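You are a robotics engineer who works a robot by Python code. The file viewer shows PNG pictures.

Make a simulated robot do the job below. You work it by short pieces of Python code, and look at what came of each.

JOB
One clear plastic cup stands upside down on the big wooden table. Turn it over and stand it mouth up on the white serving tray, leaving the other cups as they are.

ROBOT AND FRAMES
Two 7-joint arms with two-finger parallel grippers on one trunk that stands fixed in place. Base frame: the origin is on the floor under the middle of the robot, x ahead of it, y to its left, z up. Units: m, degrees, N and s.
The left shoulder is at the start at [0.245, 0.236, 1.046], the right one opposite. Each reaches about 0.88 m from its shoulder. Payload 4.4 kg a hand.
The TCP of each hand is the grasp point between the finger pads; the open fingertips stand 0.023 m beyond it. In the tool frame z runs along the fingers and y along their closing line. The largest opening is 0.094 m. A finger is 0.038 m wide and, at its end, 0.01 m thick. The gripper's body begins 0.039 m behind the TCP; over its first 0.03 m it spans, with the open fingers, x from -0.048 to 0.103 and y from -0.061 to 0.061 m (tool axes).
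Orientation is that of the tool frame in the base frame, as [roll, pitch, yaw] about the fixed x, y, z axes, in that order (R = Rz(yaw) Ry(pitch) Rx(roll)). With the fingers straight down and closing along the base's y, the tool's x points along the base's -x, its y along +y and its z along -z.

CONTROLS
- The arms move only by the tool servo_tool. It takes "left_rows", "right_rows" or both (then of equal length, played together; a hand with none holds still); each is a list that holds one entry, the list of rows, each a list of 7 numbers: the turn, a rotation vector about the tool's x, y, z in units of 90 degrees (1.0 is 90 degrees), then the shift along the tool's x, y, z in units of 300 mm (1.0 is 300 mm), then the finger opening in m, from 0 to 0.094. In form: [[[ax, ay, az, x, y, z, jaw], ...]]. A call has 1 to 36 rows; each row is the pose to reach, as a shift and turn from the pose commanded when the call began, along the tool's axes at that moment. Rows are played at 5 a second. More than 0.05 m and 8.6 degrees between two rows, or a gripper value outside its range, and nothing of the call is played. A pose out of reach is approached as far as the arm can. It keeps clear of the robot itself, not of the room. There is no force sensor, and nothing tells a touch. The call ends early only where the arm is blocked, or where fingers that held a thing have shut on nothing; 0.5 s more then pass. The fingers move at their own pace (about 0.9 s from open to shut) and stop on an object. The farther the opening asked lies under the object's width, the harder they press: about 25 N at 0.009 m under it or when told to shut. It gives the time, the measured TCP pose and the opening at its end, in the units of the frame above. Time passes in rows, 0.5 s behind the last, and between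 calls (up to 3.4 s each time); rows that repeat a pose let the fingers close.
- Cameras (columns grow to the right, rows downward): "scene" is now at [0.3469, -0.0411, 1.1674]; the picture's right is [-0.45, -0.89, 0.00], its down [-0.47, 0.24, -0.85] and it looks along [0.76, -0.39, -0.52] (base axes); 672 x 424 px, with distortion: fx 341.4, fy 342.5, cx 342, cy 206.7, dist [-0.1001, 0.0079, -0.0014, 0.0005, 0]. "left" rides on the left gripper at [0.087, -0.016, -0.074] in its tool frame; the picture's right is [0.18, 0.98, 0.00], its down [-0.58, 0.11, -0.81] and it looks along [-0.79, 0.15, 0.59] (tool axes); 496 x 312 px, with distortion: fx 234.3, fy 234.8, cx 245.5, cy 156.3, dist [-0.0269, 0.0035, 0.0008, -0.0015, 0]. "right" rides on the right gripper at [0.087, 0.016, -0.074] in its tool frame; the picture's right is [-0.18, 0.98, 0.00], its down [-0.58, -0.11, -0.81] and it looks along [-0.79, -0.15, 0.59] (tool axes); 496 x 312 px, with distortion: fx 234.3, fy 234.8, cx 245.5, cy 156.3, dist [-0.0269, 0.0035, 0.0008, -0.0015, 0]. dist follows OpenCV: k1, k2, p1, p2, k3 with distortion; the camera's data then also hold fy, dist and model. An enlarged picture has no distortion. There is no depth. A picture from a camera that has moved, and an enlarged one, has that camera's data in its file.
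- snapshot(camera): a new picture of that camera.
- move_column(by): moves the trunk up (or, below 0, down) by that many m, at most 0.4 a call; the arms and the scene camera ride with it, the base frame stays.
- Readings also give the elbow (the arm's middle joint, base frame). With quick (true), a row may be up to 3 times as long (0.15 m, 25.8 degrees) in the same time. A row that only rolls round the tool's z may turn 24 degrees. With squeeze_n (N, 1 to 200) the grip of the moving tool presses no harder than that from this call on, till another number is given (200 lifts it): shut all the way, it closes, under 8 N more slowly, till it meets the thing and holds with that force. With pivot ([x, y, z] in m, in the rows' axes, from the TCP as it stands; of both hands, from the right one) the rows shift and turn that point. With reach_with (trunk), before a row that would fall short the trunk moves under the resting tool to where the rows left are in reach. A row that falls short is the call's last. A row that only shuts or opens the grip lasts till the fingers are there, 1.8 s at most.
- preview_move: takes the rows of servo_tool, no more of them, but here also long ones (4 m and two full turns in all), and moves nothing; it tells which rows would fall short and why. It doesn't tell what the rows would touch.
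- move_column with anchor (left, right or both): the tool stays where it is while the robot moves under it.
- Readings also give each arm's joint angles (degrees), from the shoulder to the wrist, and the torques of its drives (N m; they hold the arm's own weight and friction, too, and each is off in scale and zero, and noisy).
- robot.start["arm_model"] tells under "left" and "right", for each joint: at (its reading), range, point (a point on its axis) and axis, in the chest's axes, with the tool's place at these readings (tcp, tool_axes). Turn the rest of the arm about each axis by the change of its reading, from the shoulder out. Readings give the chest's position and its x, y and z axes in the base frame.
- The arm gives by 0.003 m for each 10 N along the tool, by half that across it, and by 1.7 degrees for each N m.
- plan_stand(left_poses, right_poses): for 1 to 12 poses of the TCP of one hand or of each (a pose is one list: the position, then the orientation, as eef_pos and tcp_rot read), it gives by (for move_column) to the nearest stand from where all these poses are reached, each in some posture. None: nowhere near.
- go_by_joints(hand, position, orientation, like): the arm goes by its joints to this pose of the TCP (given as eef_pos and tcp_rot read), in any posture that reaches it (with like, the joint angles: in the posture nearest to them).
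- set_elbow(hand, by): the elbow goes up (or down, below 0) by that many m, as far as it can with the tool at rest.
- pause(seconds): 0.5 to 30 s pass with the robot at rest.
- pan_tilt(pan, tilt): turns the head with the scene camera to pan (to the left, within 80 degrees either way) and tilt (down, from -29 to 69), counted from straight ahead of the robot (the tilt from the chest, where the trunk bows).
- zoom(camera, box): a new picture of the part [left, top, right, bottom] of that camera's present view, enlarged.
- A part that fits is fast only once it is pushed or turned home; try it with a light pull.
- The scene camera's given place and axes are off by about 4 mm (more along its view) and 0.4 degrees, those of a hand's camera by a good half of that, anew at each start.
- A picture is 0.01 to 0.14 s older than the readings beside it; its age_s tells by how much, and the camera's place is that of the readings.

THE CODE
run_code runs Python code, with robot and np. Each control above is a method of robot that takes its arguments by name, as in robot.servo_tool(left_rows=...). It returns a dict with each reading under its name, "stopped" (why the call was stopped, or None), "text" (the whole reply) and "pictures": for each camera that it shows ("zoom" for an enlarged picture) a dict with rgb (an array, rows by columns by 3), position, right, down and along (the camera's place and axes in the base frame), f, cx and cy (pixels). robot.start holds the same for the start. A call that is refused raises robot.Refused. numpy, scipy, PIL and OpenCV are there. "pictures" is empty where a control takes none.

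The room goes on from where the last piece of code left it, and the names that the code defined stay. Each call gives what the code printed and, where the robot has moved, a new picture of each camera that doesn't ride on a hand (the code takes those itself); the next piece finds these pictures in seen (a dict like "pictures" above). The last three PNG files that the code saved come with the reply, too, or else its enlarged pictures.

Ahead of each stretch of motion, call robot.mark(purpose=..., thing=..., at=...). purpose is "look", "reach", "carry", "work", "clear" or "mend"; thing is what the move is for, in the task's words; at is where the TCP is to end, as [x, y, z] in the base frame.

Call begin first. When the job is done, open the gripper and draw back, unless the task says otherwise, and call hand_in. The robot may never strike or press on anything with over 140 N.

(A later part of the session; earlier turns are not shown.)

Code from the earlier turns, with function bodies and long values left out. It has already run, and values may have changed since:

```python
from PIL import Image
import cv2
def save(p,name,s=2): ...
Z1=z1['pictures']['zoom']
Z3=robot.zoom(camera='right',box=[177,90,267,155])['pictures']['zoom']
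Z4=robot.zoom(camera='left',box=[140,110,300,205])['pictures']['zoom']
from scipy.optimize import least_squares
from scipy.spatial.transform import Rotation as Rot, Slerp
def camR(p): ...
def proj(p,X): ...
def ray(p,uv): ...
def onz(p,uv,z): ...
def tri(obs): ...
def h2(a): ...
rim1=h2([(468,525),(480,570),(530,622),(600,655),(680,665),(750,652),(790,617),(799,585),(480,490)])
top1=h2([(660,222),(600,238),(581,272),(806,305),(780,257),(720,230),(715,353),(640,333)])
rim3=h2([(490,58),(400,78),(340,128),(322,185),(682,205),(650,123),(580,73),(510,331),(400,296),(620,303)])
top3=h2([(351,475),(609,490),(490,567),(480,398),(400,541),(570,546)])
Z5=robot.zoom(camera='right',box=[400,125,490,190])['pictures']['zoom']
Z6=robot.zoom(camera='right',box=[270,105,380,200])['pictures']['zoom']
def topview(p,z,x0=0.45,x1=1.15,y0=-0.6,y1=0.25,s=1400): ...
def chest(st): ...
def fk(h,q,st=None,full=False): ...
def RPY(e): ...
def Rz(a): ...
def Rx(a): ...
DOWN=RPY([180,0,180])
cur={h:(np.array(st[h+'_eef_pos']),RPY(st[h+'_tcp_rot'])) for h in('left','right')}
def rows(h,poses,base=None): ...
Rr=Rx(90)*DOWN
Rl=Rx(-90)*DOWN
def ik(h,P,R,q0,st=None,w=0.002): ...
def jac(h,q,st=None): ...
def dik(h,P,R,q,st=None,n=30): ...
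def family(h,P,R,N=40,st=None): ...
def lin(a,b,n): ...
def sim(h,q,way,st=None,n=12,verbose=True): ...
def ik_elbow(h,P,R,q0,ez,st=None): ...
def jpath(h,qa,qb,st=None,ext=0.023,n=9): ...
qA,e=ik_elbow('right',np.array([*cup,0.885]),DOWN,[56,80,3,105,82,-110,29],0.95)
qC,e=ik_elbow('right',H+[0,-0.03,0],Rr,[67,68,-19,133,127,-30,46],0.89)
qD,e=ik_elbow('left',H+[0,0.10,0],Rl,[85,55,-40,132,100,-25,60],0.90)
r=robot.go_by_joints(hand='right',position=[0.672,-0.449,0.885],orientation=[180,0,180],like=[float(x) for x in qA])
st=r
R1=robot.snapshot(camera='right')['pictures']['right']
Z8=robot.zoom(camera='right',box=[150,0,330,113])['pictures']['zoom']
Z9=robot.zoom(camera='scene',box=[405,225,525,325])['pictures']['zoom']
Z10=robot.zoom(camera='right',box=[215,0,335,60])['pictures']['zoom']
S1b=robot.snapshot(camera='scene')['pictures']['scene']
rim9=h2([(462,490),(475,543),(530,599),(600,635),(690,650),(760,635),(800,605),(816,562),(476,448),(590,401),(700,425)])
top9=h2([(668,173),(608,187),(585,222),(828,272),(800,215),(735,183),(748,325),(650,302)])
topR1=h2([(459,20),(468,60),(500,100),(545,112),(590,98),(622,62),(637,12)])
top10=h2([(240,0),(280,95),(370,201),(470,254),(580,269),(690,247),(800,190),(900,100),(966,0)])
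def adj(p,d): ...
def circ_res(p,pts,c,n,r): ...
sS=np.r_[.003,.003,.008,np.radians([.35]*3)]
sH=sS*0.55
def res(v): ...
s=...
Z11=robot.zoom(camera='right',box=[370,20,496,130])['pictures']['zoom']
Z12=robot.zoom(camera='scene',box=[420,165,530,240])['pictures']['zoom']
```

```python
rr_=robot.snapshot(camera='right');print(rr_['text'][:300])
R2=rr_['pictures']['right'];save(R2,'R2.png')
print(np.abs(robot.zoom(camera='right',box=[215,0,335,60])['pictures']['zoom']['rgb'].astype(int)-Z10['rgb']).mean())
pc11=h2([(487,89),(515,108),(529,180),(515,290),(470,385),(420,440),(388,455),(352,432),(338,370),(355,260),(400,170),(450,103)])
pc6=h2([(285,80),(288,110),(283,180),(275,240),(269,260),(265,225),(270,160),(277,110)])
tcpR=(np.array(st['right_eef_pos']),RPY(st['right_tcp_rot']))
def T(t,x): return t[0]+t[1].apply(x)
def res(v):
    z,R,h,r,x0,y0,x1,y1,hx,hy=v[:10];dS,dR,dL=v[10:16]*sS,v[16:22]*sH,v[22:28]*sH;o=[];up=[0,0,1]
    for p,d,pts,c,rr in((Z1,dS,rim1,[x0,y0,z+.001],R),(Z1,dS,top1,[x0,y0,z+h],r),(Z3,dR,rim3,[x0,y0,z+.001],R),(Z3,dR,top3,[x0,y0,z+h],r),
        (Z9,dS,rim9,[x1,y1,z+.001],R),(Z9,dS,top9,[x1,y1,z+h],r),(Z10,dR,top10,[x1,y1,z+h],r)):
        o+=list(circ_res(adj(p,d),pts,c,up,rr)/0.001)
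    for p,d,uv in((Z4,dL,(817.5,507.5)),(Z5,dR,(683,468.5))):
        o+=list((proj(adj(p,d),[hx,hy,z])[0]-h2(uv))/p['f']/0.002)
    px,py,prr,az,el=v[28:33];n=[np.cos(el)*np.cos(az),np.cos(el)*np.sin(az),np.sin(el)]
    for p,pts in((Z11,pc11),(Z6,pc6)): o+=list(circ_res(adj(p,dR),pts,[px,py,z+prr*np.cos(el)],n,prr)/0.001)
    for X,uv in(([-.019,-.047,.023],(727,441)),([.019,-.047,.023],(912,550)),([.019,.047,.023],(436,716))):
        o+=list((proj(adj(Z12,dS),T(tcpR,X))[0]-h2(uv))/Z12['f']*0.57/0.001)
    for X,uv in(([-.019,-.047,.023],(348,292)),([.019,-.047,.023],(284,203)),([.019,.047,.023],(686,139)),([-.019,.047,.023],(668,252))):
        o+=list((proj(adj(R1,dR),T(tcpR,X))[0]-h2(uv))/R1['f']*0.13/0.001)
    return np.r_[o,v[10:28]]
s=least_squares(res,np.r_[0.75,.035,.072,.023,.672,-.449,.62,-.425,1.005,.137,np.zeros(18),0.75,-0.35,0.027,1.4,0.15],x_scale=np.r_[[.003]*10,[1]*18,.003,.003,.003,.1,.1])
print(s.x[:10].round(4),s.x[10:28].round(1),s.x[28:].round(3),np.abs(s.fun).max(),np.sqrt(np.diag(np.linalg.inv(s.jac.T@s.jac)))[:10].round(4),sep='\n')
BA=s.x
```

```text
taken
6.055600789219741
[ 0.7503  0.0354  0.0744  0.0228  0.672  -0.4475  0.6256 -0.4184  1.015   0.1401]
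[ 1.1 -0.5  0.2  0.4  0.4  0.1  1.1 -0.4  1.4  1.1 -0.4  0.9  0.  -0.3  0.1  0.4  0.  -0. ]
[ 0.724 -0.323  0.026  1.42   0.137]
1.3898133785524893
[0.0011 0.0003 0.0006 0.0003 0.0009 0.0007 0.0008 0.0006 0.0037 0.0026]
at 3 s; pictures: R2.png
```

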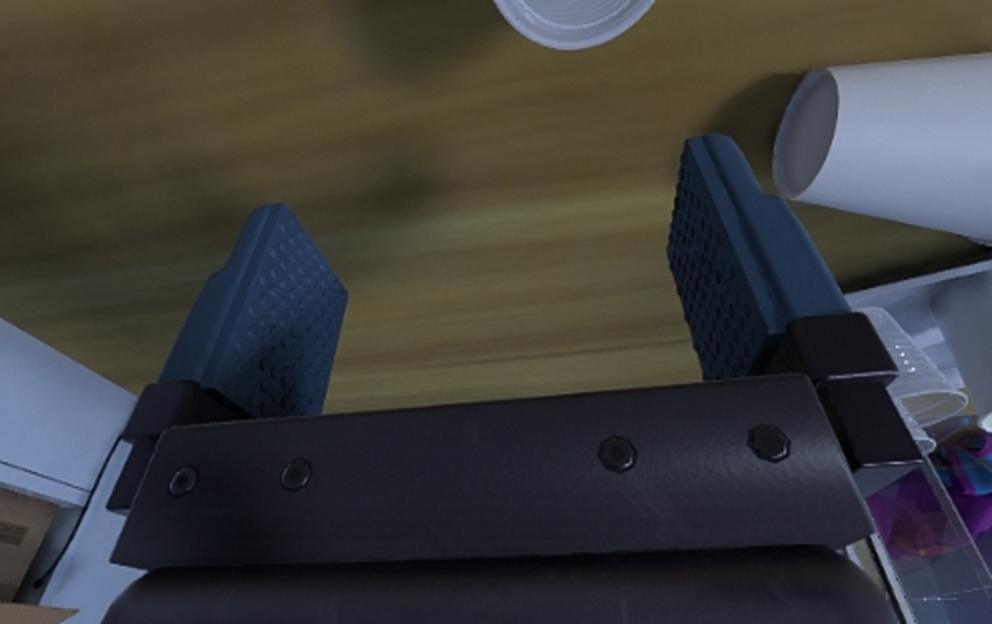

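```python
dS,dR,dL=BA[10:16]*sS,BA[16:22]*sH,BA[22:28]*sH
def bez(ctrl,t):
    c=np.array(ctrl,float)
    while len(c)>1: c=c[:-1]*(1-t)+c[1:]*t
    return c[0]
def ease(n): 
    t=np.linspace(0,1,n+1)[1:];return t*t*(3-2*t)
cur['right']=(np.array([0.672,-0.449,0.8855]),DOWN)
G=np.array([0.6256,-0.4184,0.817])
ctrl=[cur['right'][0],[G[0],G[1],0.875],[G[0],G[1],0.865],G]
poses=[(bez(ctrl,t),DOWN,0.094) for t in ease(8)]
for p in poses: print(p[0].round(4))
robot.mark(purpose='reach',thing='upside-down clear plastic cup',at=[float(x) for x in G])
r=robot.servo_tool(right_rows=rows('right',poses));print(r['text']);st=r
cur['right']=(G,DOWN)
R3=robot.snapshot(camera='right')['pictures']['right'];save(R3,'R3.png')
Z13=robot.zoom(camera='scene',box=[400,215,540,315])['pictures']['zoom'];save(Z13,'Z13.png')
```

```text
[ 0.6663 -0.4452  0.8841]
[ 0.6535 -0.4368  0.8805]
[ 0.6404 -0.4282  0.8745]
[ 0.6314 -0.4222  0.8653]
[ 0.6271 -0.4194  0.8524]
[ 0.6258 -0.4185  0.8369]
[ 0.6256 -0.4184  0.823 ]
[ 0.6256 -0.4184  0.817 ]
clock: 4.7
left_eef_pos: [0.6181, 0.0013, 0.949]
left_tcp_rot: [179.9, -0.1, -179.9]
left_gripper_width: 0.0941
left_joint angles: [109.2, 40.3, -47.1, 114.0, 85.2, -115.2, 93.1]
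left_joint torques: [18.03, 3.57, 4.95, 0.28, -0.07, 0.37, 0.39]
left_elbow: [0.6028, 0.3157, 0.9666]
right_eef_pos: [0.6263, -0.4188, 0.8165]
right_tcp_rot: [-179.9, 0.0, 180.0]
right_gripper_width: 0.0942
right_joint angles: [41.3, 84.6, -2.3, 115.2, 80.5, -92.2, 36.5]
right_joint torques: [10.63, 17.53, 10.4, 0.92, -0.04, 0.07, -0.17]
right_elbow: [0.3307, -0.6009, 0.9691]
right joints allow a turn about the tool's z of: [140.0, -210.0]
trunk travel left (down, up): [-0.061, 0.328]
chest position: [0.1969, 0.0001, 1.0502]
chest axes: [[0.7696, 0.0, -0.6385], [0.0, 1.0, 0.0], [0.6385, 0.0, 0.7696]]
head pan, tilt: [-26.8, 31.5]
at 5 s; pictures: scene, R3.png, Z13.png
```

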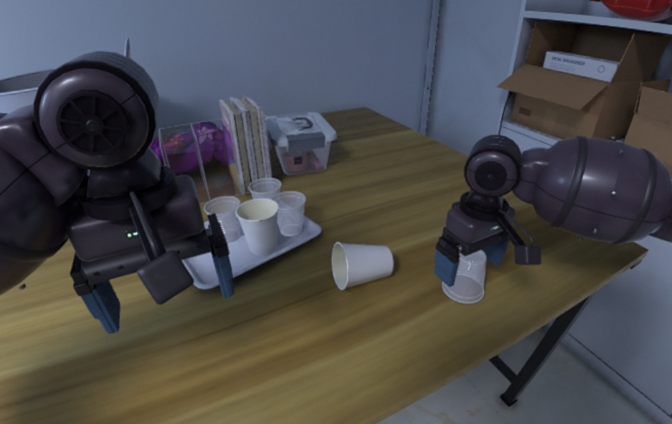

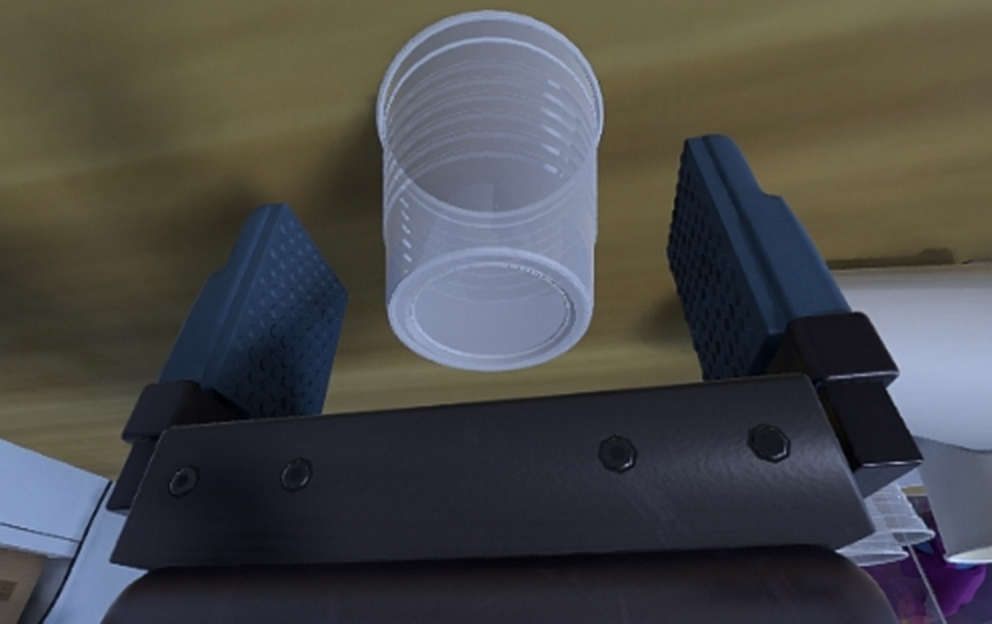

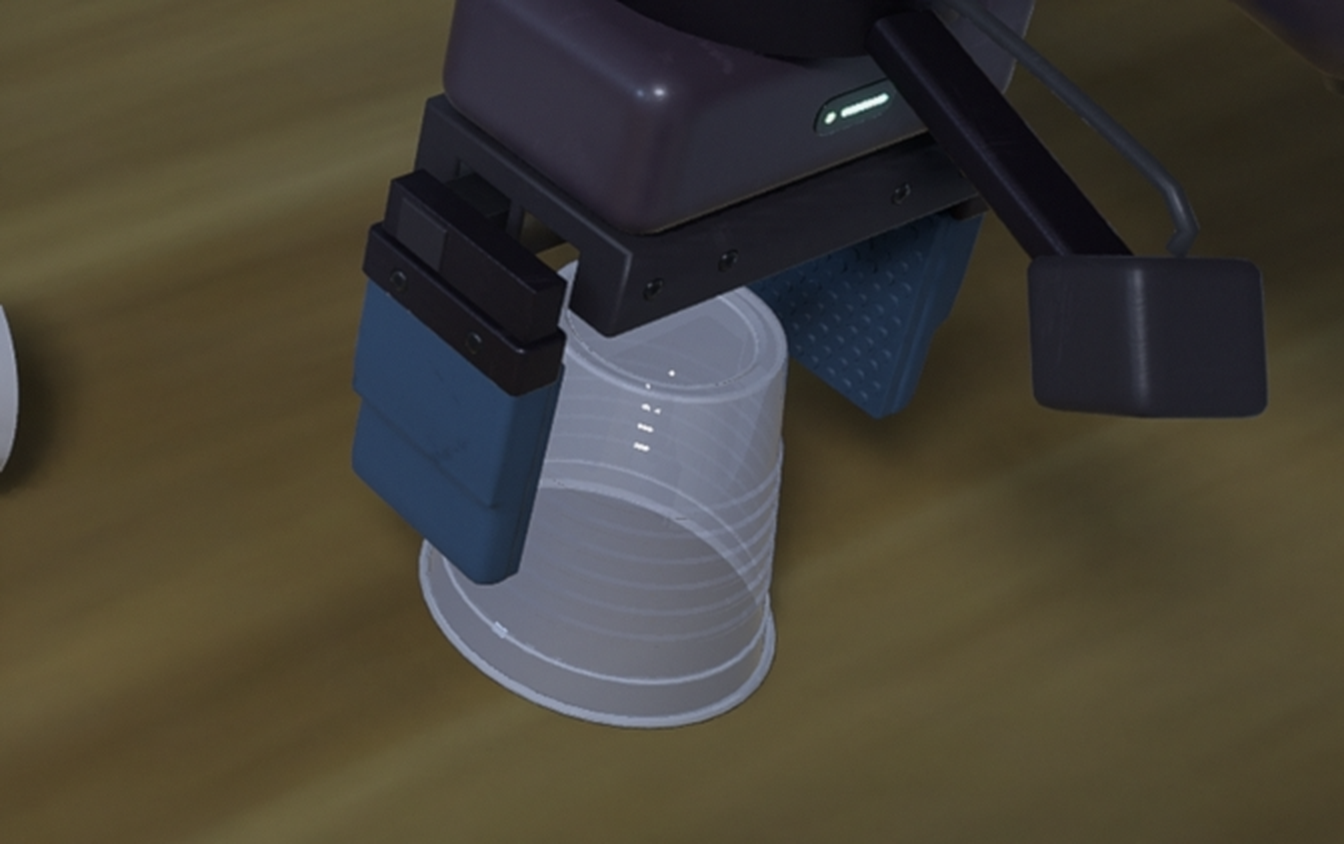

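```python
def circ(c,n,r):
    n=np.array(n,float);n/=np.linalg.norm(n);u=np.cross(n,[1,0.1,0.2]);u/=np.linalg.norm(u);v=np.cross(n,u)
    t=np.linspace(0,2*np.pi,49);return np.array(c)+r*(np.outer(np.cos(t),u)+np.outer(np.sin(t),v))
def overlay(p,d,curves,name,s=2):
    im=np.array(Image.fromarray(p['rgb']).resize((p['rgb'].shape[1]*s,p['rgb'].shape[0]*s),Image.LANCZOS))
    for C in curves:
        for u in (proj(adj(p,d),C)+0.5)*s-0.5:
            if np.abs(u).max()<5000: cv2.circle(im,(int(round(u[0])),int(round(u[1]))),1,(255,0,0),-1)
    Image.fromarray(im).save(name)
def tcp(h,st): return (np.array(st[h+'_eef_pos']),RPY(st[h+'_tcp_rot']))
r=robot.servo_tool(right_rows=[[[0,0,0,0,0,0,0.0]]],squeeze_n=4);print(r['text']);st=r
R4=robot.snapshot(camera='right')['pictures']['right']
overlay(R4,dR,[circ([G[0],G[1],0.7513],[0,0,1],0.0354),circ([G[0],G[1],0.8247],[0,0,1],0.0228)],'R4.png')
```

```text
clock: 7.9
left_eef_pos: [0.6182, 0.0014, 0.9489]
left_tcp_rot: [179.9, -0.1, -179.9]
left_gripper_width: 0.0941
left_joint angles: [109.2, 40.3, -47.1, 114.0, 85.2, -115.2, 93.1]
left_joint torques: [18.63, 3.11, 4.82, 0.13, -0.03, 0.29, 0.39]
left_elbow: [0.6028, 0.3157, 0.9666]
right_eef_pos: [0.6264, -0.4189, 0.8165]
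right_tcp_rot: [-179.9, 0.0, 180.0]
right_gripper_width: 0.0531
right_joint angles: [41.3, 84.6, -2.3, 115.2, 80.5, -92.2, 36.5]
right_joint torques: [11.03, 17.81, 10.3, 1.06, 0.0, 0.0, -0.14]
right_elbow: [0.3307, -0.6009, 0.9691]
right joints allow a turn about the tool's z of: [140.0, -210.0]
trunk travel left (down, up): [-0.061, 0.328]
chest position: [0.1969, 0.0001, 1.0502]
chest axes: [[0.7695, 0.0, -0.6386], [0.0, 1.0, 0.0], [0.6386, 0.0, 0.7695]]
head pan, tilt: [-26.8, 31.5]
at 8 s; pictures: scene, R4.png
```

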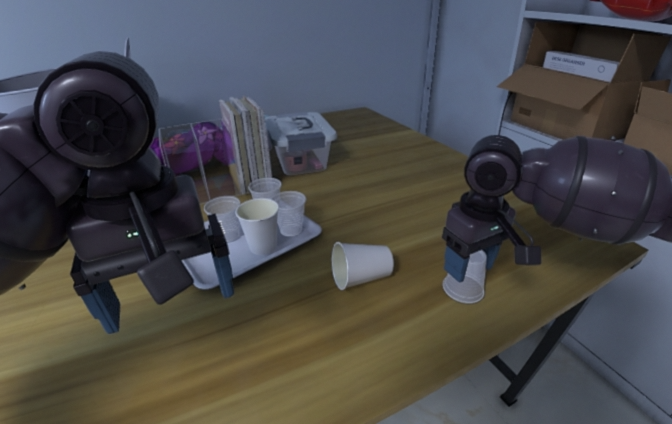

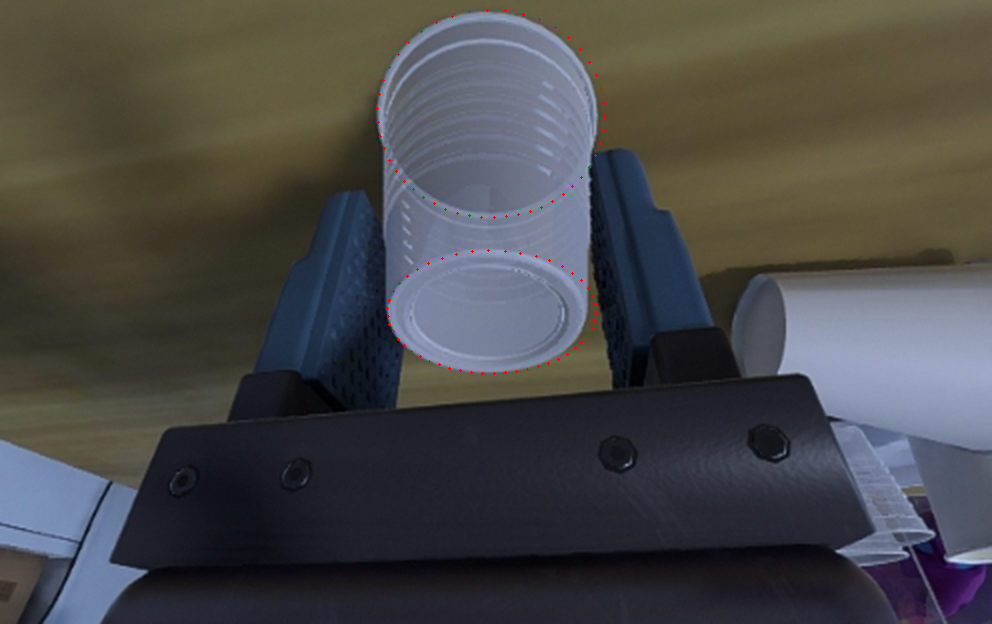

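```python
H=np.array([0.60,-0.07,1.0])
PR=H+[0,-0.03,0]
U=G+[0,0,0.09]
robot.mark(purpose='carry',thing='clear plastic cup',at=[float(x) for x in U])
poses=[(G+(U-G)*t,DOWN,0.0) for t in ease(6)]
r=robot.servo_tool(right_rows=rows('right',poses));print(r['text']);st=r
cur['right']=(U,DOWN)
R5=robot.snapshot(camera='right')['pictures']['right'];t=tcp('right',st)
overlay(R5,dR,[T(t,circ([0,0,0.0652],[0,0,1],0.0354)),T(t,circ([0,0,-0.0082],[0,0,1],0.0228))],'R5.png')
qC,e=ik_elbow('right',PR,Rr,qC,0.89,st);print(qC.round(1),e)
jpath('right',st['right_joint angles'],qC,st,ext=0.066)
PLw=H+[0,0.10,0]
qD,e=ik_elbow('left',PLw,Rl,qD,0.89,st);print(qD.round(1),e)
jpath('left',st['left_joint angles'],qD,st)
```

```text
clock: 9.4
left_eef_pos: [0.6182, 0.0014, 0.9488]
left_tcp_rot: [179.9, -0.1, -179.9]
left_gripper_width: 0.0941
left_joint angles: [109.2, 40.3, -47.1, 114.0, 85.2, -115.2, 93.1]
left_joint torques: [18.85, 3.08, 4.85, 0.42, -0.01, 0.25, 0.4]
left_elbow: [0.6028, 0.3157, 0.9666]
right_eef_pos: [0.6245, -0.4185, 0.9073]
right_tcp_rot: [180.0, 0.0, 180.0]
right_gripper_width: 0.0526
right_joint angles: [43.9, 90.9, 5.2, 115.9, 90.6, -98.6, 37.7]
right_joint torques: [11.65, 17.82, 9.84, -0.3, 0.08, -0.08, -0.14]
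right_elbow: [0.3339, -0.6037, 1.017]
right joints allow a turn about the tool's z of: [130.0, -210.0]
trunk travel left (down, up): [-0.061, 0.328]
chest position: [0.1969, 0.0001, 1.0502]
chest axes: [[0.7696, 0.0, -0.6386], [0.0, 1.0, 0.0], [0.6386, 0.0, 0.7696]]
head pan, tilt: [-26.8, 31.5]
[ 63.7  67.8 -16.8 129.1 133.5 -34.1  37.3] 2.2755861528445108e-09
  0.00 [ 0.626 -0.419  0.906] z [ 0. -0. -1.] y [-0.  1. -0.] tip [ 0.626 -0.419  0.84 ] elbow [ 0.34 -0.6   1.02]
  0.12 [ 0.63  -0.371  0.896] z [ 0.03  0.2  -0.98] y [-0.06  0.98  0.2 ] tip [ 0.632 -0.358  0.831] elbow [ 0.34 -0.6   1.  ]
  0.25 [ 0.631 -0.323  0.894] z [ 0.05  0.4  -0.91] y [-0.1   0.91  0.39] tip [ 0.634 -0.297  0.833] elbow [ 0.35 -0.59  0.98]
  0.38 [ 0.629 -0.276  0.899] z [ 0.05  0.58 -0.81] y [-0.13  0.81  0.57] tip [ 0.632 -0.238  0.845] elbow [ 0.36 -0.59  0.96]
  0.50 [ 0.625 -0.232  0.911] z [ 0.04  0.74 -0.68] y [-0.15  0.67  0.72] tip [ 0.628 -0.183  0.867] elbow [ 0.37 -0.58  0.95]
  0.62 [ 0.62  -0.191  0.929] z [ 0.02  0.86 -0.52] y [-0.14  0.52  0.85] tip [ 0.621 -0.135  0.895] elbow [ 0.38 -0.57  0.93]
  0.75 [ 0.613 -0.156  0.951] z [ 0.01  0.94 -0.34] y [-0.12  0.34  0.93] tip [ 0.614 -0.094  0.929] elbow [ 0.39 -0.56  0.92]
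  0.88 [ 0.606 -0.126  0.975] z [-0.    0.99 -0.17] y [-0.07  0.17  0.98] tip [ 0.606 -0.061  0.964] elbow [ 0.4  -0.55  0.9 ]
  1.00 [ 0.6 -0.1  1. ] z [ 0.  1. -0.] y [ 0. -0.  1.] tip [ 0.6   -0.034  1.   ] elbow [ 0.42 -0.54  0.89]
[ 75.9  62.5 -30.5 129.3 118.1 -26.2  50.4] 2.824307454574182e-12
  0.00 [0.619 0.001 0.949] z [-0. -0. -1.] y [ 0.  1. -0.] tip [0.619 0.001 0.926] elbow [0.6  0.32 0.97]
  0.12 [ 0.608 -0.005  0.937] z [-0.1  -0.2  -0.98] y [ 0.07  0.98 -0.2 ] tip [ 0.606 -0.009  0.915] elbow [0.59 0.34 0.95]
  0.25 [ 0.598 -0.009  0.933] z [-0.19 -0.39 -0.9 ] y [ 0.09  0.91 -0.41] tip [ 0.594 -0.018  0.912] elbow [0.58 0.36 0.93]
  0.38 [ 0.59  -0.012  0.935] z [-0.24 -0.56 -0.79] y [ 0.09  0.8  -0.59] tip [ 0.584 -0.025  0.917] elbow [0.57 0.39 0.92]
  0.50 [ 0.584 -0.011  0.944] z [-0.26 -0.71 -0.65] y [ 0.07  0.66 -0.75] tip [ 0.578 -0.028  0.929] elbow [0.55 0.41 0.91]
  0.62 [ 0.583 -0.007  0.956] z [-0.25 -0.84 -0.49] y [ 0.04  0.5  -0.87] tip [ 0.577 -0.027  0.945] elbow [0.53 0.43 0.9 ]
  0.75 [0.585 0.001 0.97 ] z [-0.2  -0.93 -0.32] y [ 0.01  0.32 -0.95] tip [ 0.58  -0.021  0.963] elbow [0.51 0.46 0.89]
  0.88 [0.591 0.013 0.986] z [-0.11 -0.98 -0.15] y [-0.    0.15 -0.99] tip [ 0.588 -0.01   0.982] elbow [0.49 0.48 0.89]
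  1.00 [0.6  0.03 1.  ] z [ 0. -1.  0.] y [-0. -0. -1.] tip [0.6   0.007 1.   ] elbow [0.47 0.5  0.89]
at 9 s; pictures: scene, R5.png
```

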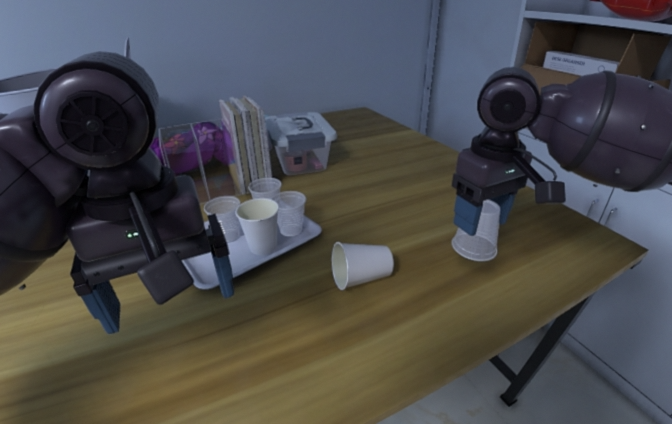

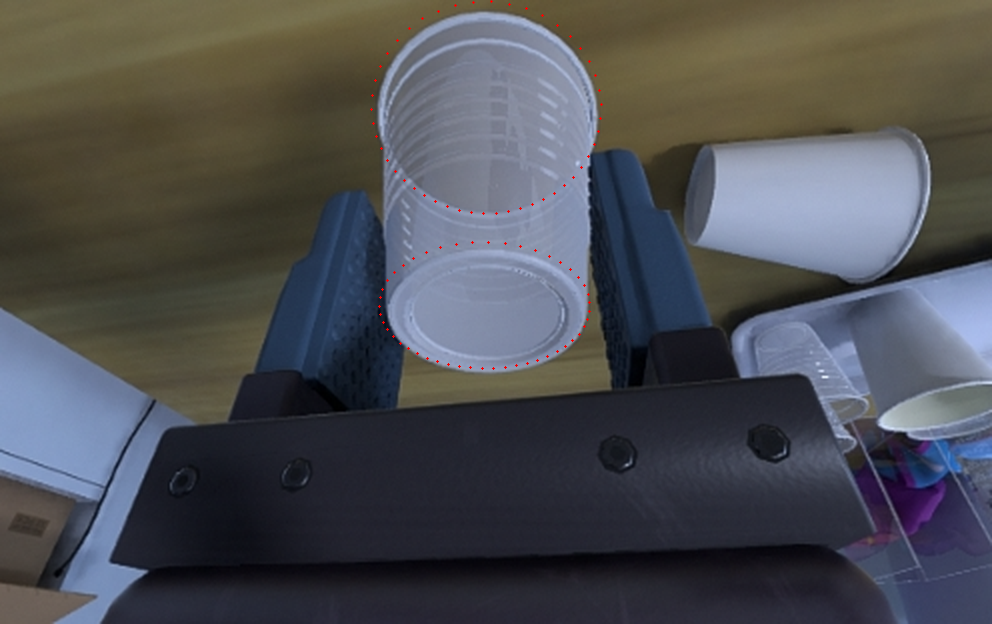

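```python
robot.mark(purpose='look',thing='room for the left elbow',at=[float(x) for x in U])
r=robot.pan_tilt(pan=55,tilt=31.5);print(r['text'][-200:]);st=r
```

```text
1.0169]
trunk travel left (down, up): [-0.061, 0.328]
chest position: [0.1969, 0.0001, 1.0502]
chest axes: [[0.7696, 0.0, -0.6386], [0.0, 1.0, 0.0], [0.6386, 0.0, 0.7696]]
head pan, tilt: [54.9, 31.5]
at 11 s; pictures: scene
```

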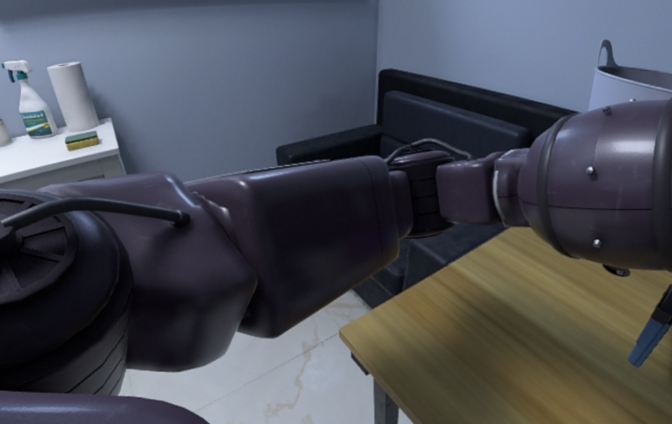

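```python
print(onz(seen['scene'],[(118,148)],0.85))
robot.mark(purpose='look',thing='hand-over place and white serving tray',at=[float(x) for x in U])
r=robot.pan_tilt(pan=-6,tilt=33)
def eul(R): return [float(x) for x in R.as_euler('xyz',degrees=True)]
def fl(a): return [float(x) for x in a]
robot.mark(purpose='reach',thing='clear plastic cup (mouth end, for the hand-over)',at=fl(PLw))
r=robot.go_by_joints(hand='left',position=fl(PLw),orientation=eul(Rl),like=fl(qD));print(r['text']);st=r
cur['left']=(PLw,Rl)
```

```text
[[0.30068645 1.08124152 0.85      ]]
clock: 17.4
left_eef_pos: [0.5999, 0.0298, 0.9999]
left_tcp_rot: [-90.1, 0.0, -179.9]
left_gripper_width: 0.0941
left_joint angles: [125.6, 80.4, -94.4, 130.6, 52.5, 21.0, 123.0]
left_joint torques: [13.72, 3.33, 4.75, -0.39, 0.2, 0.97, 0.47]
left_elbow: [0.4971, 0.5074, 1.1048]
right_eef_pos: [0.6256, -0.4188, 0.9058]
right_tcp_rot: [-179.9, 0.0, 180.0]
right_gripper_width: 0.0526
right_joint angles: [44.1, 90.9, 4.9, 115.8, 90.5, -98.5, 37.6]
right_joint torques: [11.11, 18.13, 10.63, -0.23, 0.09, -0.07, -0.12]
right_elbow: [0.3358, -0.6007, 1.0193]
trunk travel left (down, up): [-0.061, 0.328]
chest position: [0.1971, 0.0002, 1.0504]
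chest axes: [[0.7699, 0.0, -0.6381], [0.0, 1.0, -0.0001], [0.6381, 0.0001, 0.7699]]
head pan, tilt: [-6.1, 33.1]
at 17 s; pictures: scene
```

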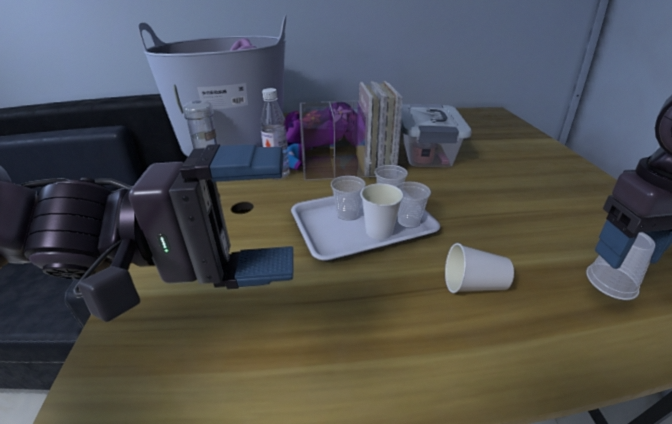

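```python
S2=seen['scene']
Z14=robot.zoom(camera='scene',box=[280,155,450,270])['pictures']['zoom'];save(Z14,'Z14.png')
sim('right',np.array([53.1,83.0,-1.2,105.3,82.4,-103.2,29.5]),[([.628,-.42,.86],DOWN,0),(G,DOWN,0)],st)
sim('right',np.array([41.3,84.6,-2.3,115.2,80.5,-92.2,36.5]),[(U,DOWN,0)],st)
def simp(h,q,poses,st,every=2):
    q=np.array(q,float)
    for i,p in enumerate(poses):
        q,e,pts=dik(h,np.array(p[0]),p[1],q,st)
        if i%every==every-1 or i==len(poses)-1: print('  ',i,np.round(p[0],3),q.round(0),'%.4f'%e,pts[3].round(2))
    return q
def prof(n,a=0.25):
    t=(np.arange(n)+0.5)/n;v=np.minimum(1,np.minimum(t,1-t)/a);return np.cumsum(v)/v.sum()
for pw in (1,1.6):
    poses=[(U+(PR-U)*np.array([t,t**pw,t]),Rx(90*t)*DOWN,0.0) for t in prof(15)]
    simp('right',st['right_joint angles'],poses,st)
    print(pw,robot.preview_move(right_rows=rows('right',poses))['text'])
```

```text
right [ 0.628 -0.42   0.86 ] [  43.   83.    4.  116.   82. -101.   36.] err 0.0000 elbow [ 0.33 -0.6   0.96] min 0.96
   right [ 0.626 -0.418  0.817] [ 41.  80.   1. 115.  78. -97.  36.] err 0.0000 elbow [ 0.33 -0.59  0.94] min 0.94
   right [ 0.626 -0.418  0.907] [ 44.  91.   5. 116.  91. -99.  38.] err 0.0001 elbow [ 0.34 -0.6   1.02] min 0.97
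   1 [ 0.624 -0.403  0.911] [ 45.  89.   6. 116.  94. -98.  39.] 0.0000 [ 0.34 -0.6   1.01]
   3 [ 0.621 -0.358  0.925] [ 48.  84.   8. 118. 101. -96.  43.] 0.0000 [ 0.35 -0.6   0.98]
   5 [ 0.616 -0.302  0.941] [ 51.  78.   8. 120. 108. -90.  48.] 0.0000 [ 0.36 -0.58  0.94]
   7 [ 0.612 -0.245  0.958] [ 54.  70.   8. 123. 112. -82.  52.] 0.0000 [ 0.38 -0.56  0.89]
   9 [ 0.607 -0.189  0.974] [ 56.  60.   6. 126. 113. -73.  55.] 0.0000 [ 0.39 -0.53  0.85]
   11 [ 0.603 -0.134  0.99 ] [ 58.  51.   3. 128. 111. -63.  57.] 0.0000 [ 0.41 -0.48  0.8 ]
   13 [ 0.6   -0.104  0.999] [ 59.  45.   0. 129. 110. -57.  56.] 0.0000 [ 0.41 -0.45  0.78]
   14 [ 0.6 -0.1  1. ] [ 59.  44.  -0. 129. 109. -56.  56.] 0.0000 [ 0.41 -0.44  0.77]
1 every row is in reach
   1 [ 0.624 -0.416  0.911] [ 42.  90.   9. 115.  94. -98.  37.] 0.0000 [ 0.33 -0.6   1.01]
   3 [ 0.621 -0.396  0.925] [ 41.  85.  15. 114. 102. -97.  37.] 0.0000 [ 0.33 -0.6   0.98]
   5 [ 0.616 -0.354  0.941] [ 43.  79.  17. 115. 110. -93.  40.] 0.0000 [ 0.33 -0.59  0.94]
   7 [ 0.612 -0.298  0.958] [ 47.  71.  16. 119. 117. -86.  45.] 0.0000 [ 0.35 -0.57  0.9 ]
   9 [ 0.607 -0.229  0.974] [ 51.  63.  12. 123. 118. -76.  50.] 0.0000 [ 0.37 -0.54  0.85]
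   11 [ 0.603 -0.153  0.99 ] [ 56.  53.   5. 127. 115. -63.  54.] 0.0000 [ 0.39 -0.49  0.81]
   13 [ 0.6   -0.106  0.999] [ 59.  46.  -0. 129. 111. -56.  55.] 0.0000 [ 0.41 -0.46  0.78]
   14 [ 0.6 -0.1  1. ] [ 59.  46.  -1. 129. 111. -55.  55.] 0.0001 [ 0.41 -0.45  0.78]
1.6 every row is in reach
at 17 s; pictures: scene, Z14.png
```

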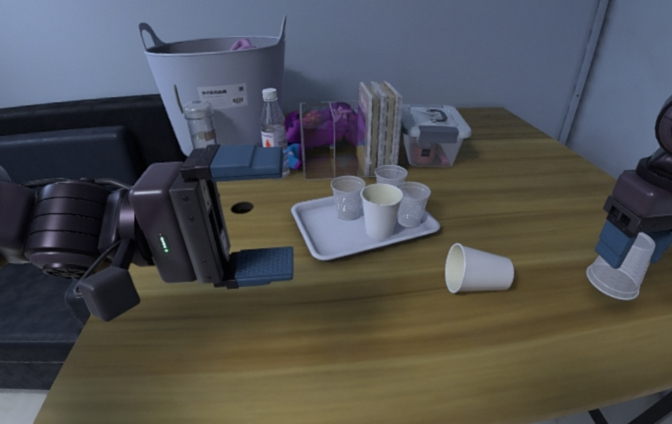

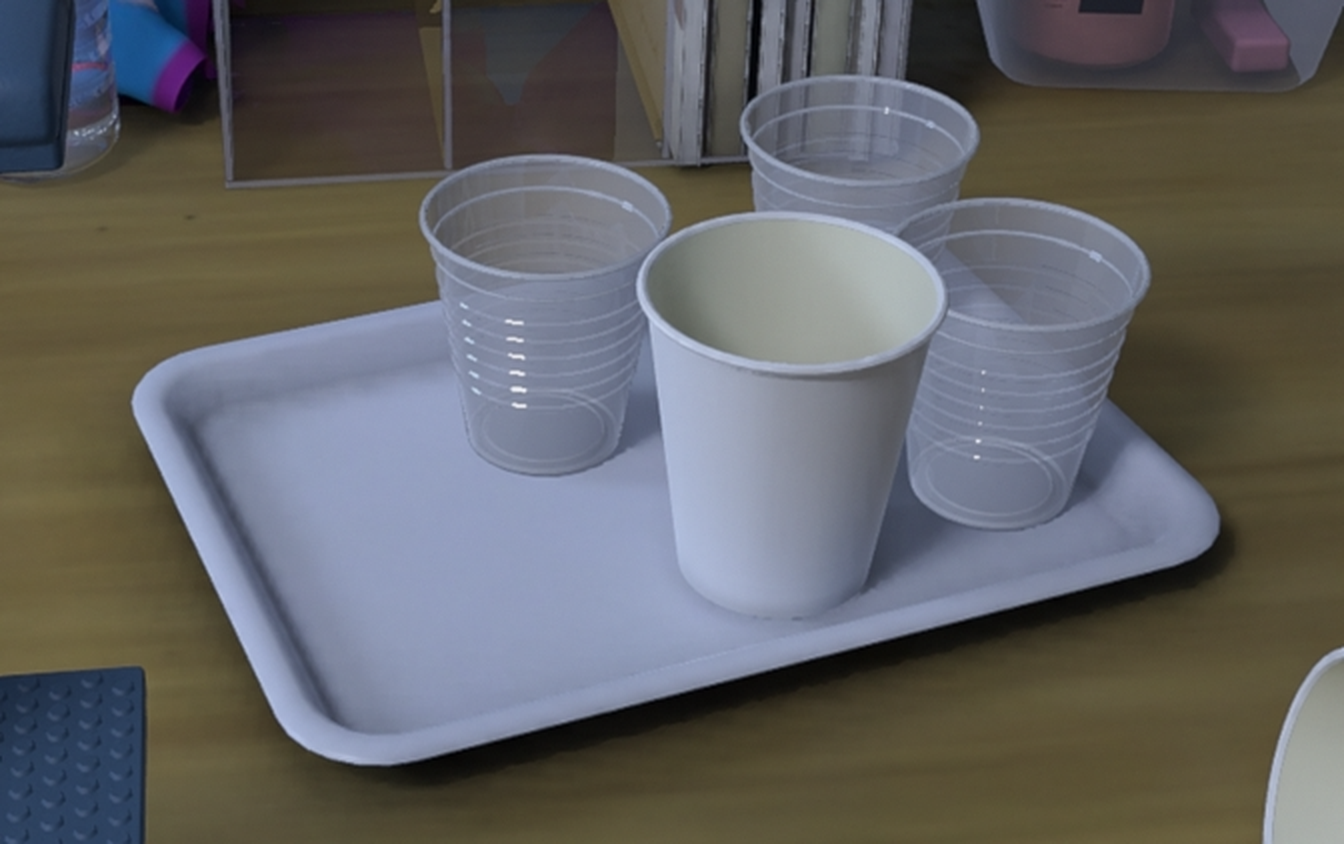

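```python
def endq(h,q,poses,st):
    q=np.array(q,float);em=0;Q=[];E=[]
    for p in poses:
        q,e,pts=dik(h,np.array(p[0]),p[1],q,st);em=max(em,e);Q.append(q);E.append(pts[3])
    return np.array(Q),np.array(E),em
def mk(zc,xc,pw,roll,n=40):
    ctrl=[U,[U[0]+xc,U[1]+0.05,zc],[PR[0]+xc/2,PR[1]-0.12,max(zc,PR[2])],PR]
    return [(bez(ctrl,t),Rx(90*t**pw)*DOWN*Rz(roll*t),0.0) for t in prof(n)]
for zc in(0.97,1.02,1.06):
  for xc in(0,0.04):
    for pw in(1,1.6):
      for roll in (0,-30,30):
        Q,E,em=endq('right',st['right_joint angles'],mk(zc,xc,pw,roll),st)
        print(zc,xc,pw,roll,Q[-1].round(0),E[-1].round(2),'q6min %.0f q5max %.0f'%(Q[:,5].min(),Q[:,4].max()),'%.4f'%em)
```

```text
0.97 0 1 0 [ 59.  45.  -1. 129. 111. -55.  56.] [ 0.41 -0.45  0.78] q6min -99 q5max 118 0.0001
0.97 0 1 -30 [ 59.  41.   1. 129. 108. -59.  27.] [ 0.41 -0.43  0.76] q6min -99 q5max 116 0.0001
0.97 0 1 30 [ 60.  50.  -4. 129. 114. -50.  83.] [ 0.41 -0.47  0.8 ] q6min -99 q5max 119 0.0001
0.97 0 1.6 0 [ 59.  44.  -0. 129. 109. -56.  56.] [ 0.41 -0.44  0.77] q6min -100 q5max 113 0.0001
0.97 0 1.6 -30 [ 59.  41.   2. 129. 107. -60.  27.] [ 0.41 -0.43  0.76] q6min -100 q5max 112 0.0001
0.97 0 1.6 30 [ 59.  47.  -2. 129. 112. -53.  85.] [ 0.41 -0.46  0.79] q6min -100 q5max 114 0.0001
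0.97 0.04 1 0 [ 59.  45.  -1. 129. 110. -55.  56.] [ 0.41 -0.45  0.78] q6min -99 q5max 117 0.0001
0.97 0.04 1 -30 [ 59.  41.   1. 129. 108. -59.  27.] [ 0.41 -0.43  0.76] q6min -99 q5max 116 0.0001
0.97 0.04 1 30 [ 60.  49.  -3. 129. 113. -51.  84.] [ 0.41 -0.47  0.79] q6min -99 q5max 118 0.0001
0.97 0.04 1.6 0 [ 59.  43.   1. 129. 109. -58.  57.] [ 0.41 -0.44  0.77] q6min -101 q5max 112 0.0001
0.97 0.04 1.6 -30 [ 59.  40.   2. 129. 107. -61.  28.] [ 0.41 -0.42  0.76] q6min -101 q5max 111 0.0001
0.97 0.04 1.6 30 [ 59.  46.  -1. 129. 111. -55.  85.] [ 0.41 -0.45  0.78] q6min -101 q5max 113 0.0001
1.02 0 1 0 [ 59.  46.  -2. 129. 111. -54.  55.] [ 0.41 -0.46  0.78] q6min -99 q5max 120 0.0001
1.02 0 1 -30 [ 59.  42.   1. 129. 108. -58.  27.] [ 0.41 -0.43  0.76] q6min -99 q5max 118 0.0001
1.02 0 1 30 [ 60.  51.  -4. 129. 115. -49.  83.] [ 0.41 -0.48  0.8 ] q6min -99 q5max 121 0.0001
1.02 0 1.6 0 [ 59.  45.  -1. 129. 110. -56.  56.] [ 0.41 -0.45  0.78] q6min -101 q5max 115 0.0001
1.02 0 1.6 -30 [ 59.  41.   1. 129. 108. -59.  27.] [ 0.41 -0.43  0.76] q6min -102 q5max 114 0.0001
1.02 0 1.6 30 [ 59.  48.  -3. 129. 113. -52.  84.] [ 0.41 -0.47  0.79] q6min -101 q5max 117 0.0001
1.02 0.04 1 0 [ 59.  46.  -1. 129. 111. -55.  55.] [ 0.41 -0.45  0.78] q6min -99 q5max 119 0.0001
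1.02 0.04 1 -30 [ 59.  41.   1. 129. 108. -59.  27.] [ 0.41 -0.43  0.76] q6min -99 q5max 117 0.0001
1.02 0.04 1 30 [ 60.  50.  -4. 129. 114. -50.  83.] [ 0.41 -0.47  0.8 ] q6min -99 q5max 120 0.0001
1.02 0.04 1.6 0 [ 59.  43.   0. 129. 109. -57.  57.] [ 0.41 -0.44  0.77] q6min -103 q5max 114 0.0001
1.02 0.04 1.6 -30 [ 59.  40.   2. 129. 107. -61.  28.] [ 0.41 -0.42  0.76] q6min -103 q5max 113 0.0001
1.02 0.04 1.6 30 [ 59.  46.  -2. 129. 111. -54.  85.] [ 0.41 -0.46  0.78] q6min -103 q5max 115 0.0001
1.06 0 1 0 [ 59.  48.  -2. 129. 112. -53.  54.] [ 0.41 -0.46  0.79] q6min -100 q5max 123 0.0001
1.06 0 1 -30 [ 59.  43.   0. 129. 109. -57.  27.] [ 0.41 -0.44  0.77] q6min -100 q5max 121 0.0001
1.06 0 1 30 [ 60.  53.  -6. 129. 116. -47.  81.] [ 0.41 -0.49  0.81] q6min -100 q5max 124 0.0001
1.06 0 1.6 0 [ 59.  46.  -1. 129. 111. -55.  55.] [ 0.41 -0.45  0.78] q6min -103 q5max 118 0.0001
1.06 0 1.6 -30 [ 59.  42.   1. 129. 108. -59.  27.] [ 0.41 -0.43  0.76] q6min -103 q5max 117 0.0001
1.06 0 1.6 30 [ 60.  50.  -4. 129. 114. -51.  83.] [ 0.41 -0.47  0.8 ] q6min -102 q5max 119 0.0001
1.06 0.04 1 0 [ 59.  46.  -2. 129. 111. -54.  55.] [ 0.41 -0.46  0.78] q6min -100 q5max 121 0.0001
1.06 0.04 1 -30 [ 59.  42.   1. 129. 108. -58.  27.] [ 0.41 -0.43  0.76] q6min -101 q5max 120 0.0001
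1.06 0.04 1 30 [ 60.  51.  -5. 129. 115. -49.  82.] [ 0.41 -0.48  0.8 ] q6min -100 q5max 123 0.0001
1.06 0.04 1.6 0 [ 59.  43.   0. 129. 109. -57.  56.] [ 0.41 -0.44  0.77] q6min -105 q5max 116 0.0001
1.06 0.04 1.6 -30 [ 59.  40.   2. 129. 107. -61.  28.] [ 0.41 -0.42  0.76] q6min -105 q5max 115 0.0001
1.06 0.04 1.6 30 [ 59.  47.  -2. 129. 112. -53.  85.] [ 0.41 -0.46  0.79] q6min -105 q5max 117 0.0001
at 17 s; pictures: none, as the robot has not moved
```

```python
for zc in(0.97,1.02):
  for roll in (60,90):
    Q,E,em=endq('right',st['right_joint angles'],mk(zc,0,1,roll),st)
    print(zc,roll,Q[-1].round(0),E[-1].round(2),'q6min %.0f q5max %.0f'%(Q[:,5].min(),Q[:,4].max()),'%.4f'%em)
    sim('right',Q[-1],[(PR+[0,-0.1,0],Rr*Rz(roll),0)],st)
poses=mk(1.02,0,1,90,n=21)
print(robot.preview_move(right_rows=rows('right',poses))['text'])
pp=[(U,DOWN,0)]+poses
print(max(np.degrees((a[1].inv()*b[1]).magnitude()) for a,b in zip(pp,pp[1:])),max(np.linalg.norm(a[0]-b[0]) for a,b in zip(pp,pp[1:])))
qE=sim('left',np.array(st['left_joint angles']),[(H+[0,0.03,0],Rl,0)],st)
simp('left',qE,lin((H+[0,0.03,0],Rl,0),([0.875,-0.048,0.93],Rz(-62)*DOWN,0),24),st)
```

```text
0.97 60 [ 60.  55.  -7. 129. 118. -46. 110.] [ 0.41 -0.49  0.82] q6min -99 q5max 121 0.0001
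   right [ 0.6 -0.2  1. ] [ 48.  56.  11. 125. 131. -59. 101.] err 0.0000 elbow [ 0.35 -0.52  0.82] min 0.82
0.97 90 [ 61.  59. -10. 129. 122. -41. 137.] [ 0.41 -0.51  0.84] q6min -99 q5max 123 0.0001
   right [ 0.6 -0.2  1. ] [ 47.  61.   9. 125. 135. -55. 128.] err 0.0000 elbow [ 0.35 -0.54  0.84] min 0.84
1.02 60 [ 60.  56.  -8. 129. 119. -44. 109.] [ 0.41 -0.5   0.83] q6min -99 q5max 123 0.0001
   right [ 0.6 -0.2  1. ] [ 48.  58.  10. 125. 132. -58. 100.] err 0.0000 elbow [ 0.35 -0.53  0.82] min 0.82
1.02 90 [ 61.  61. -11. 129. 125. -40. 135.] [ 0.42 -0.52  0.85] q6min -99 q5max 126 0.0001
   right [ 0.6 -0.2  1. ] [ 47.  63.   8. 125. 137. -54. 126.] err 0.0000 elbow [ 0.35 -0.55  0.85] min 0.85
every row is in reach
8.073445168518942 0.024114023750203384
   left [ 0.6  -0.04  1.  ] [117.  69. -81. 128.  64.  10. 111.] err 0.0000 elbow [0.55 0.46 1.06] min 1.06
   1 [ 0.623 -0.041  0.994] [ 136.   67. -102.  122.   51.   18.  125.] 0.0001 [0.55 0.43 1.14]
   3 [ 0.646 -0.041  0.988] [ 148.   63. -115.  116.   41.   25.  135.] 0.0000 [0.56 0.4  1.18]
   5 [ 0.669 -0.042  0.982] [ 155.   58. -123.  109.   34.   31.  141.] 0.0000 [0.56 0.37 1.22]
   7 [ 0.692 -0.043  0.977] [ 160.   53. -130.  103.   27.   36.  145.] 0.0000 [0.56 0.34 1.24]
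   9 [ 0.715 -0.043  0.971] [ 162.   48. -134.   96.   22.   41.  148.] 0.0000 [0.56 0.3  1.25]
   11 [ 0.738 -0.044  0.965] [ 164.   42. -138.   90.   17.   46.  149.] 0.0000 [0.56 0.27 1.26]
   13 [ 0.76  -0.045  0.959] [ 164.   37. -141.   83.   13.   50.  150.] 0.0000 [0.56 0.24 1.26]
   15 [ 0.783 -0.045  0.953] [ 164.   32. -144.   76.    8.   55.  150.] 0.0000 [0.56 0.21 1.26]
   17 [ 0.806 -0.046  0.948] [ 163.   27. -147.   69.    4.   59.  150.] 0.0000 [0.57 0.18 1.25]
   19 [ 0.829 -0.047  0.942] [ 161.   24. -147.   61.   -3.   62.  150.] 0.0000 [0.57 0.16 1.23]
   21 [ 0.852 -0.047  0.936] [ 158.   20. -147.   53.  -11.   66.  150.] 0.0000 [0.58 0.14 1.21]
   23 [ 0.875 -0.048  0.93 ] [ 155.   17. -147.   45.  -18.   70.  149.] 0.0000 [0.58 0.12 1.18]
at 17 s; pictures: scene
```

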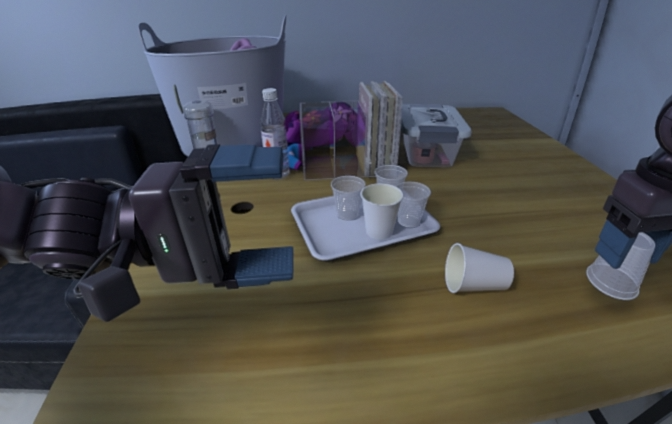

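```python
poses=mk(1.02,0,1,90,n=21)
robot.mark(purpose='carry',thing='clear plastic cup',at=fl(PR))
r=robot.servo_tool(right_rows=rows('right',poses));print(r['text'],r['stopped']);st=r
cur['right']=(PR,poses[-1][1])
R6=robot.snapshot(camera='right')['pictures']['right'];L1=robot.snapshot(camera='left')['pictures']['left'];t=tcp('right',st)
cc=[T(t,circ([-0.0005,0,0.0655],[0,0,1],0.035)),T(t,circ([-0.0005,0,-0.008],[0,0,1],0.0225))]
overlay(R6,dR,cc,'R6.png');overlay(L1,dL,cc,'L1.png')
Z15=robot.zoom(camera='scene',box=[200,120,500,310])['pictures']['zoom'];overlay(Z15,dS,cc,'Z15.png')
```

```text
clock: 21.9
left_eef_pos: [0.5999, 0.0297, 1.0004]
left_tcp_rot: [-90.1, 0.0, -179.9]
left_gripper_width: 0.0941
left_joint angles: [125.4, 80.3, -94.4, 130.5, 52.5, 21.1, 122.9]
left_joint torques: [13.85, 2.28, 4.62, -0.31, 0.18, 1.09, 0.47]
left_elbow: [0.4981, 0.5069, 1.105]
right_eef_pos: [0.5998, -0.0991, 1.0008]
right_tcp_rot: [63.8, -89.7, -153.8]
right_gripper_width: 0.0526
right_joint angles: [61.6, 62.4, -12.6, 128.7, 126.6, -38.6, 132.6]
right_joint torques: [15.46, 11.49, 8.84, 2.36, 0.56, 0.6, -0.18]
right_elbow: [0.411, -0.5216, 0.8615]
right joints allow a turn about the tool's z of: [70.0, -320.0]
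trunk travel left (down, up): [-0.061, 0.328]
chest position: [0.1959, 0.0006, 1.0522]
chest axes: [[0.7722, 0.0, -0.6354], [0.0, 1.0, 0.0], [0.6354, 0.0, 0.7722]]
head pan, tilt: [-6.1, 33.1] None
at 22 s; pictures: scene, R6.png, L1.png, Z15.png
```

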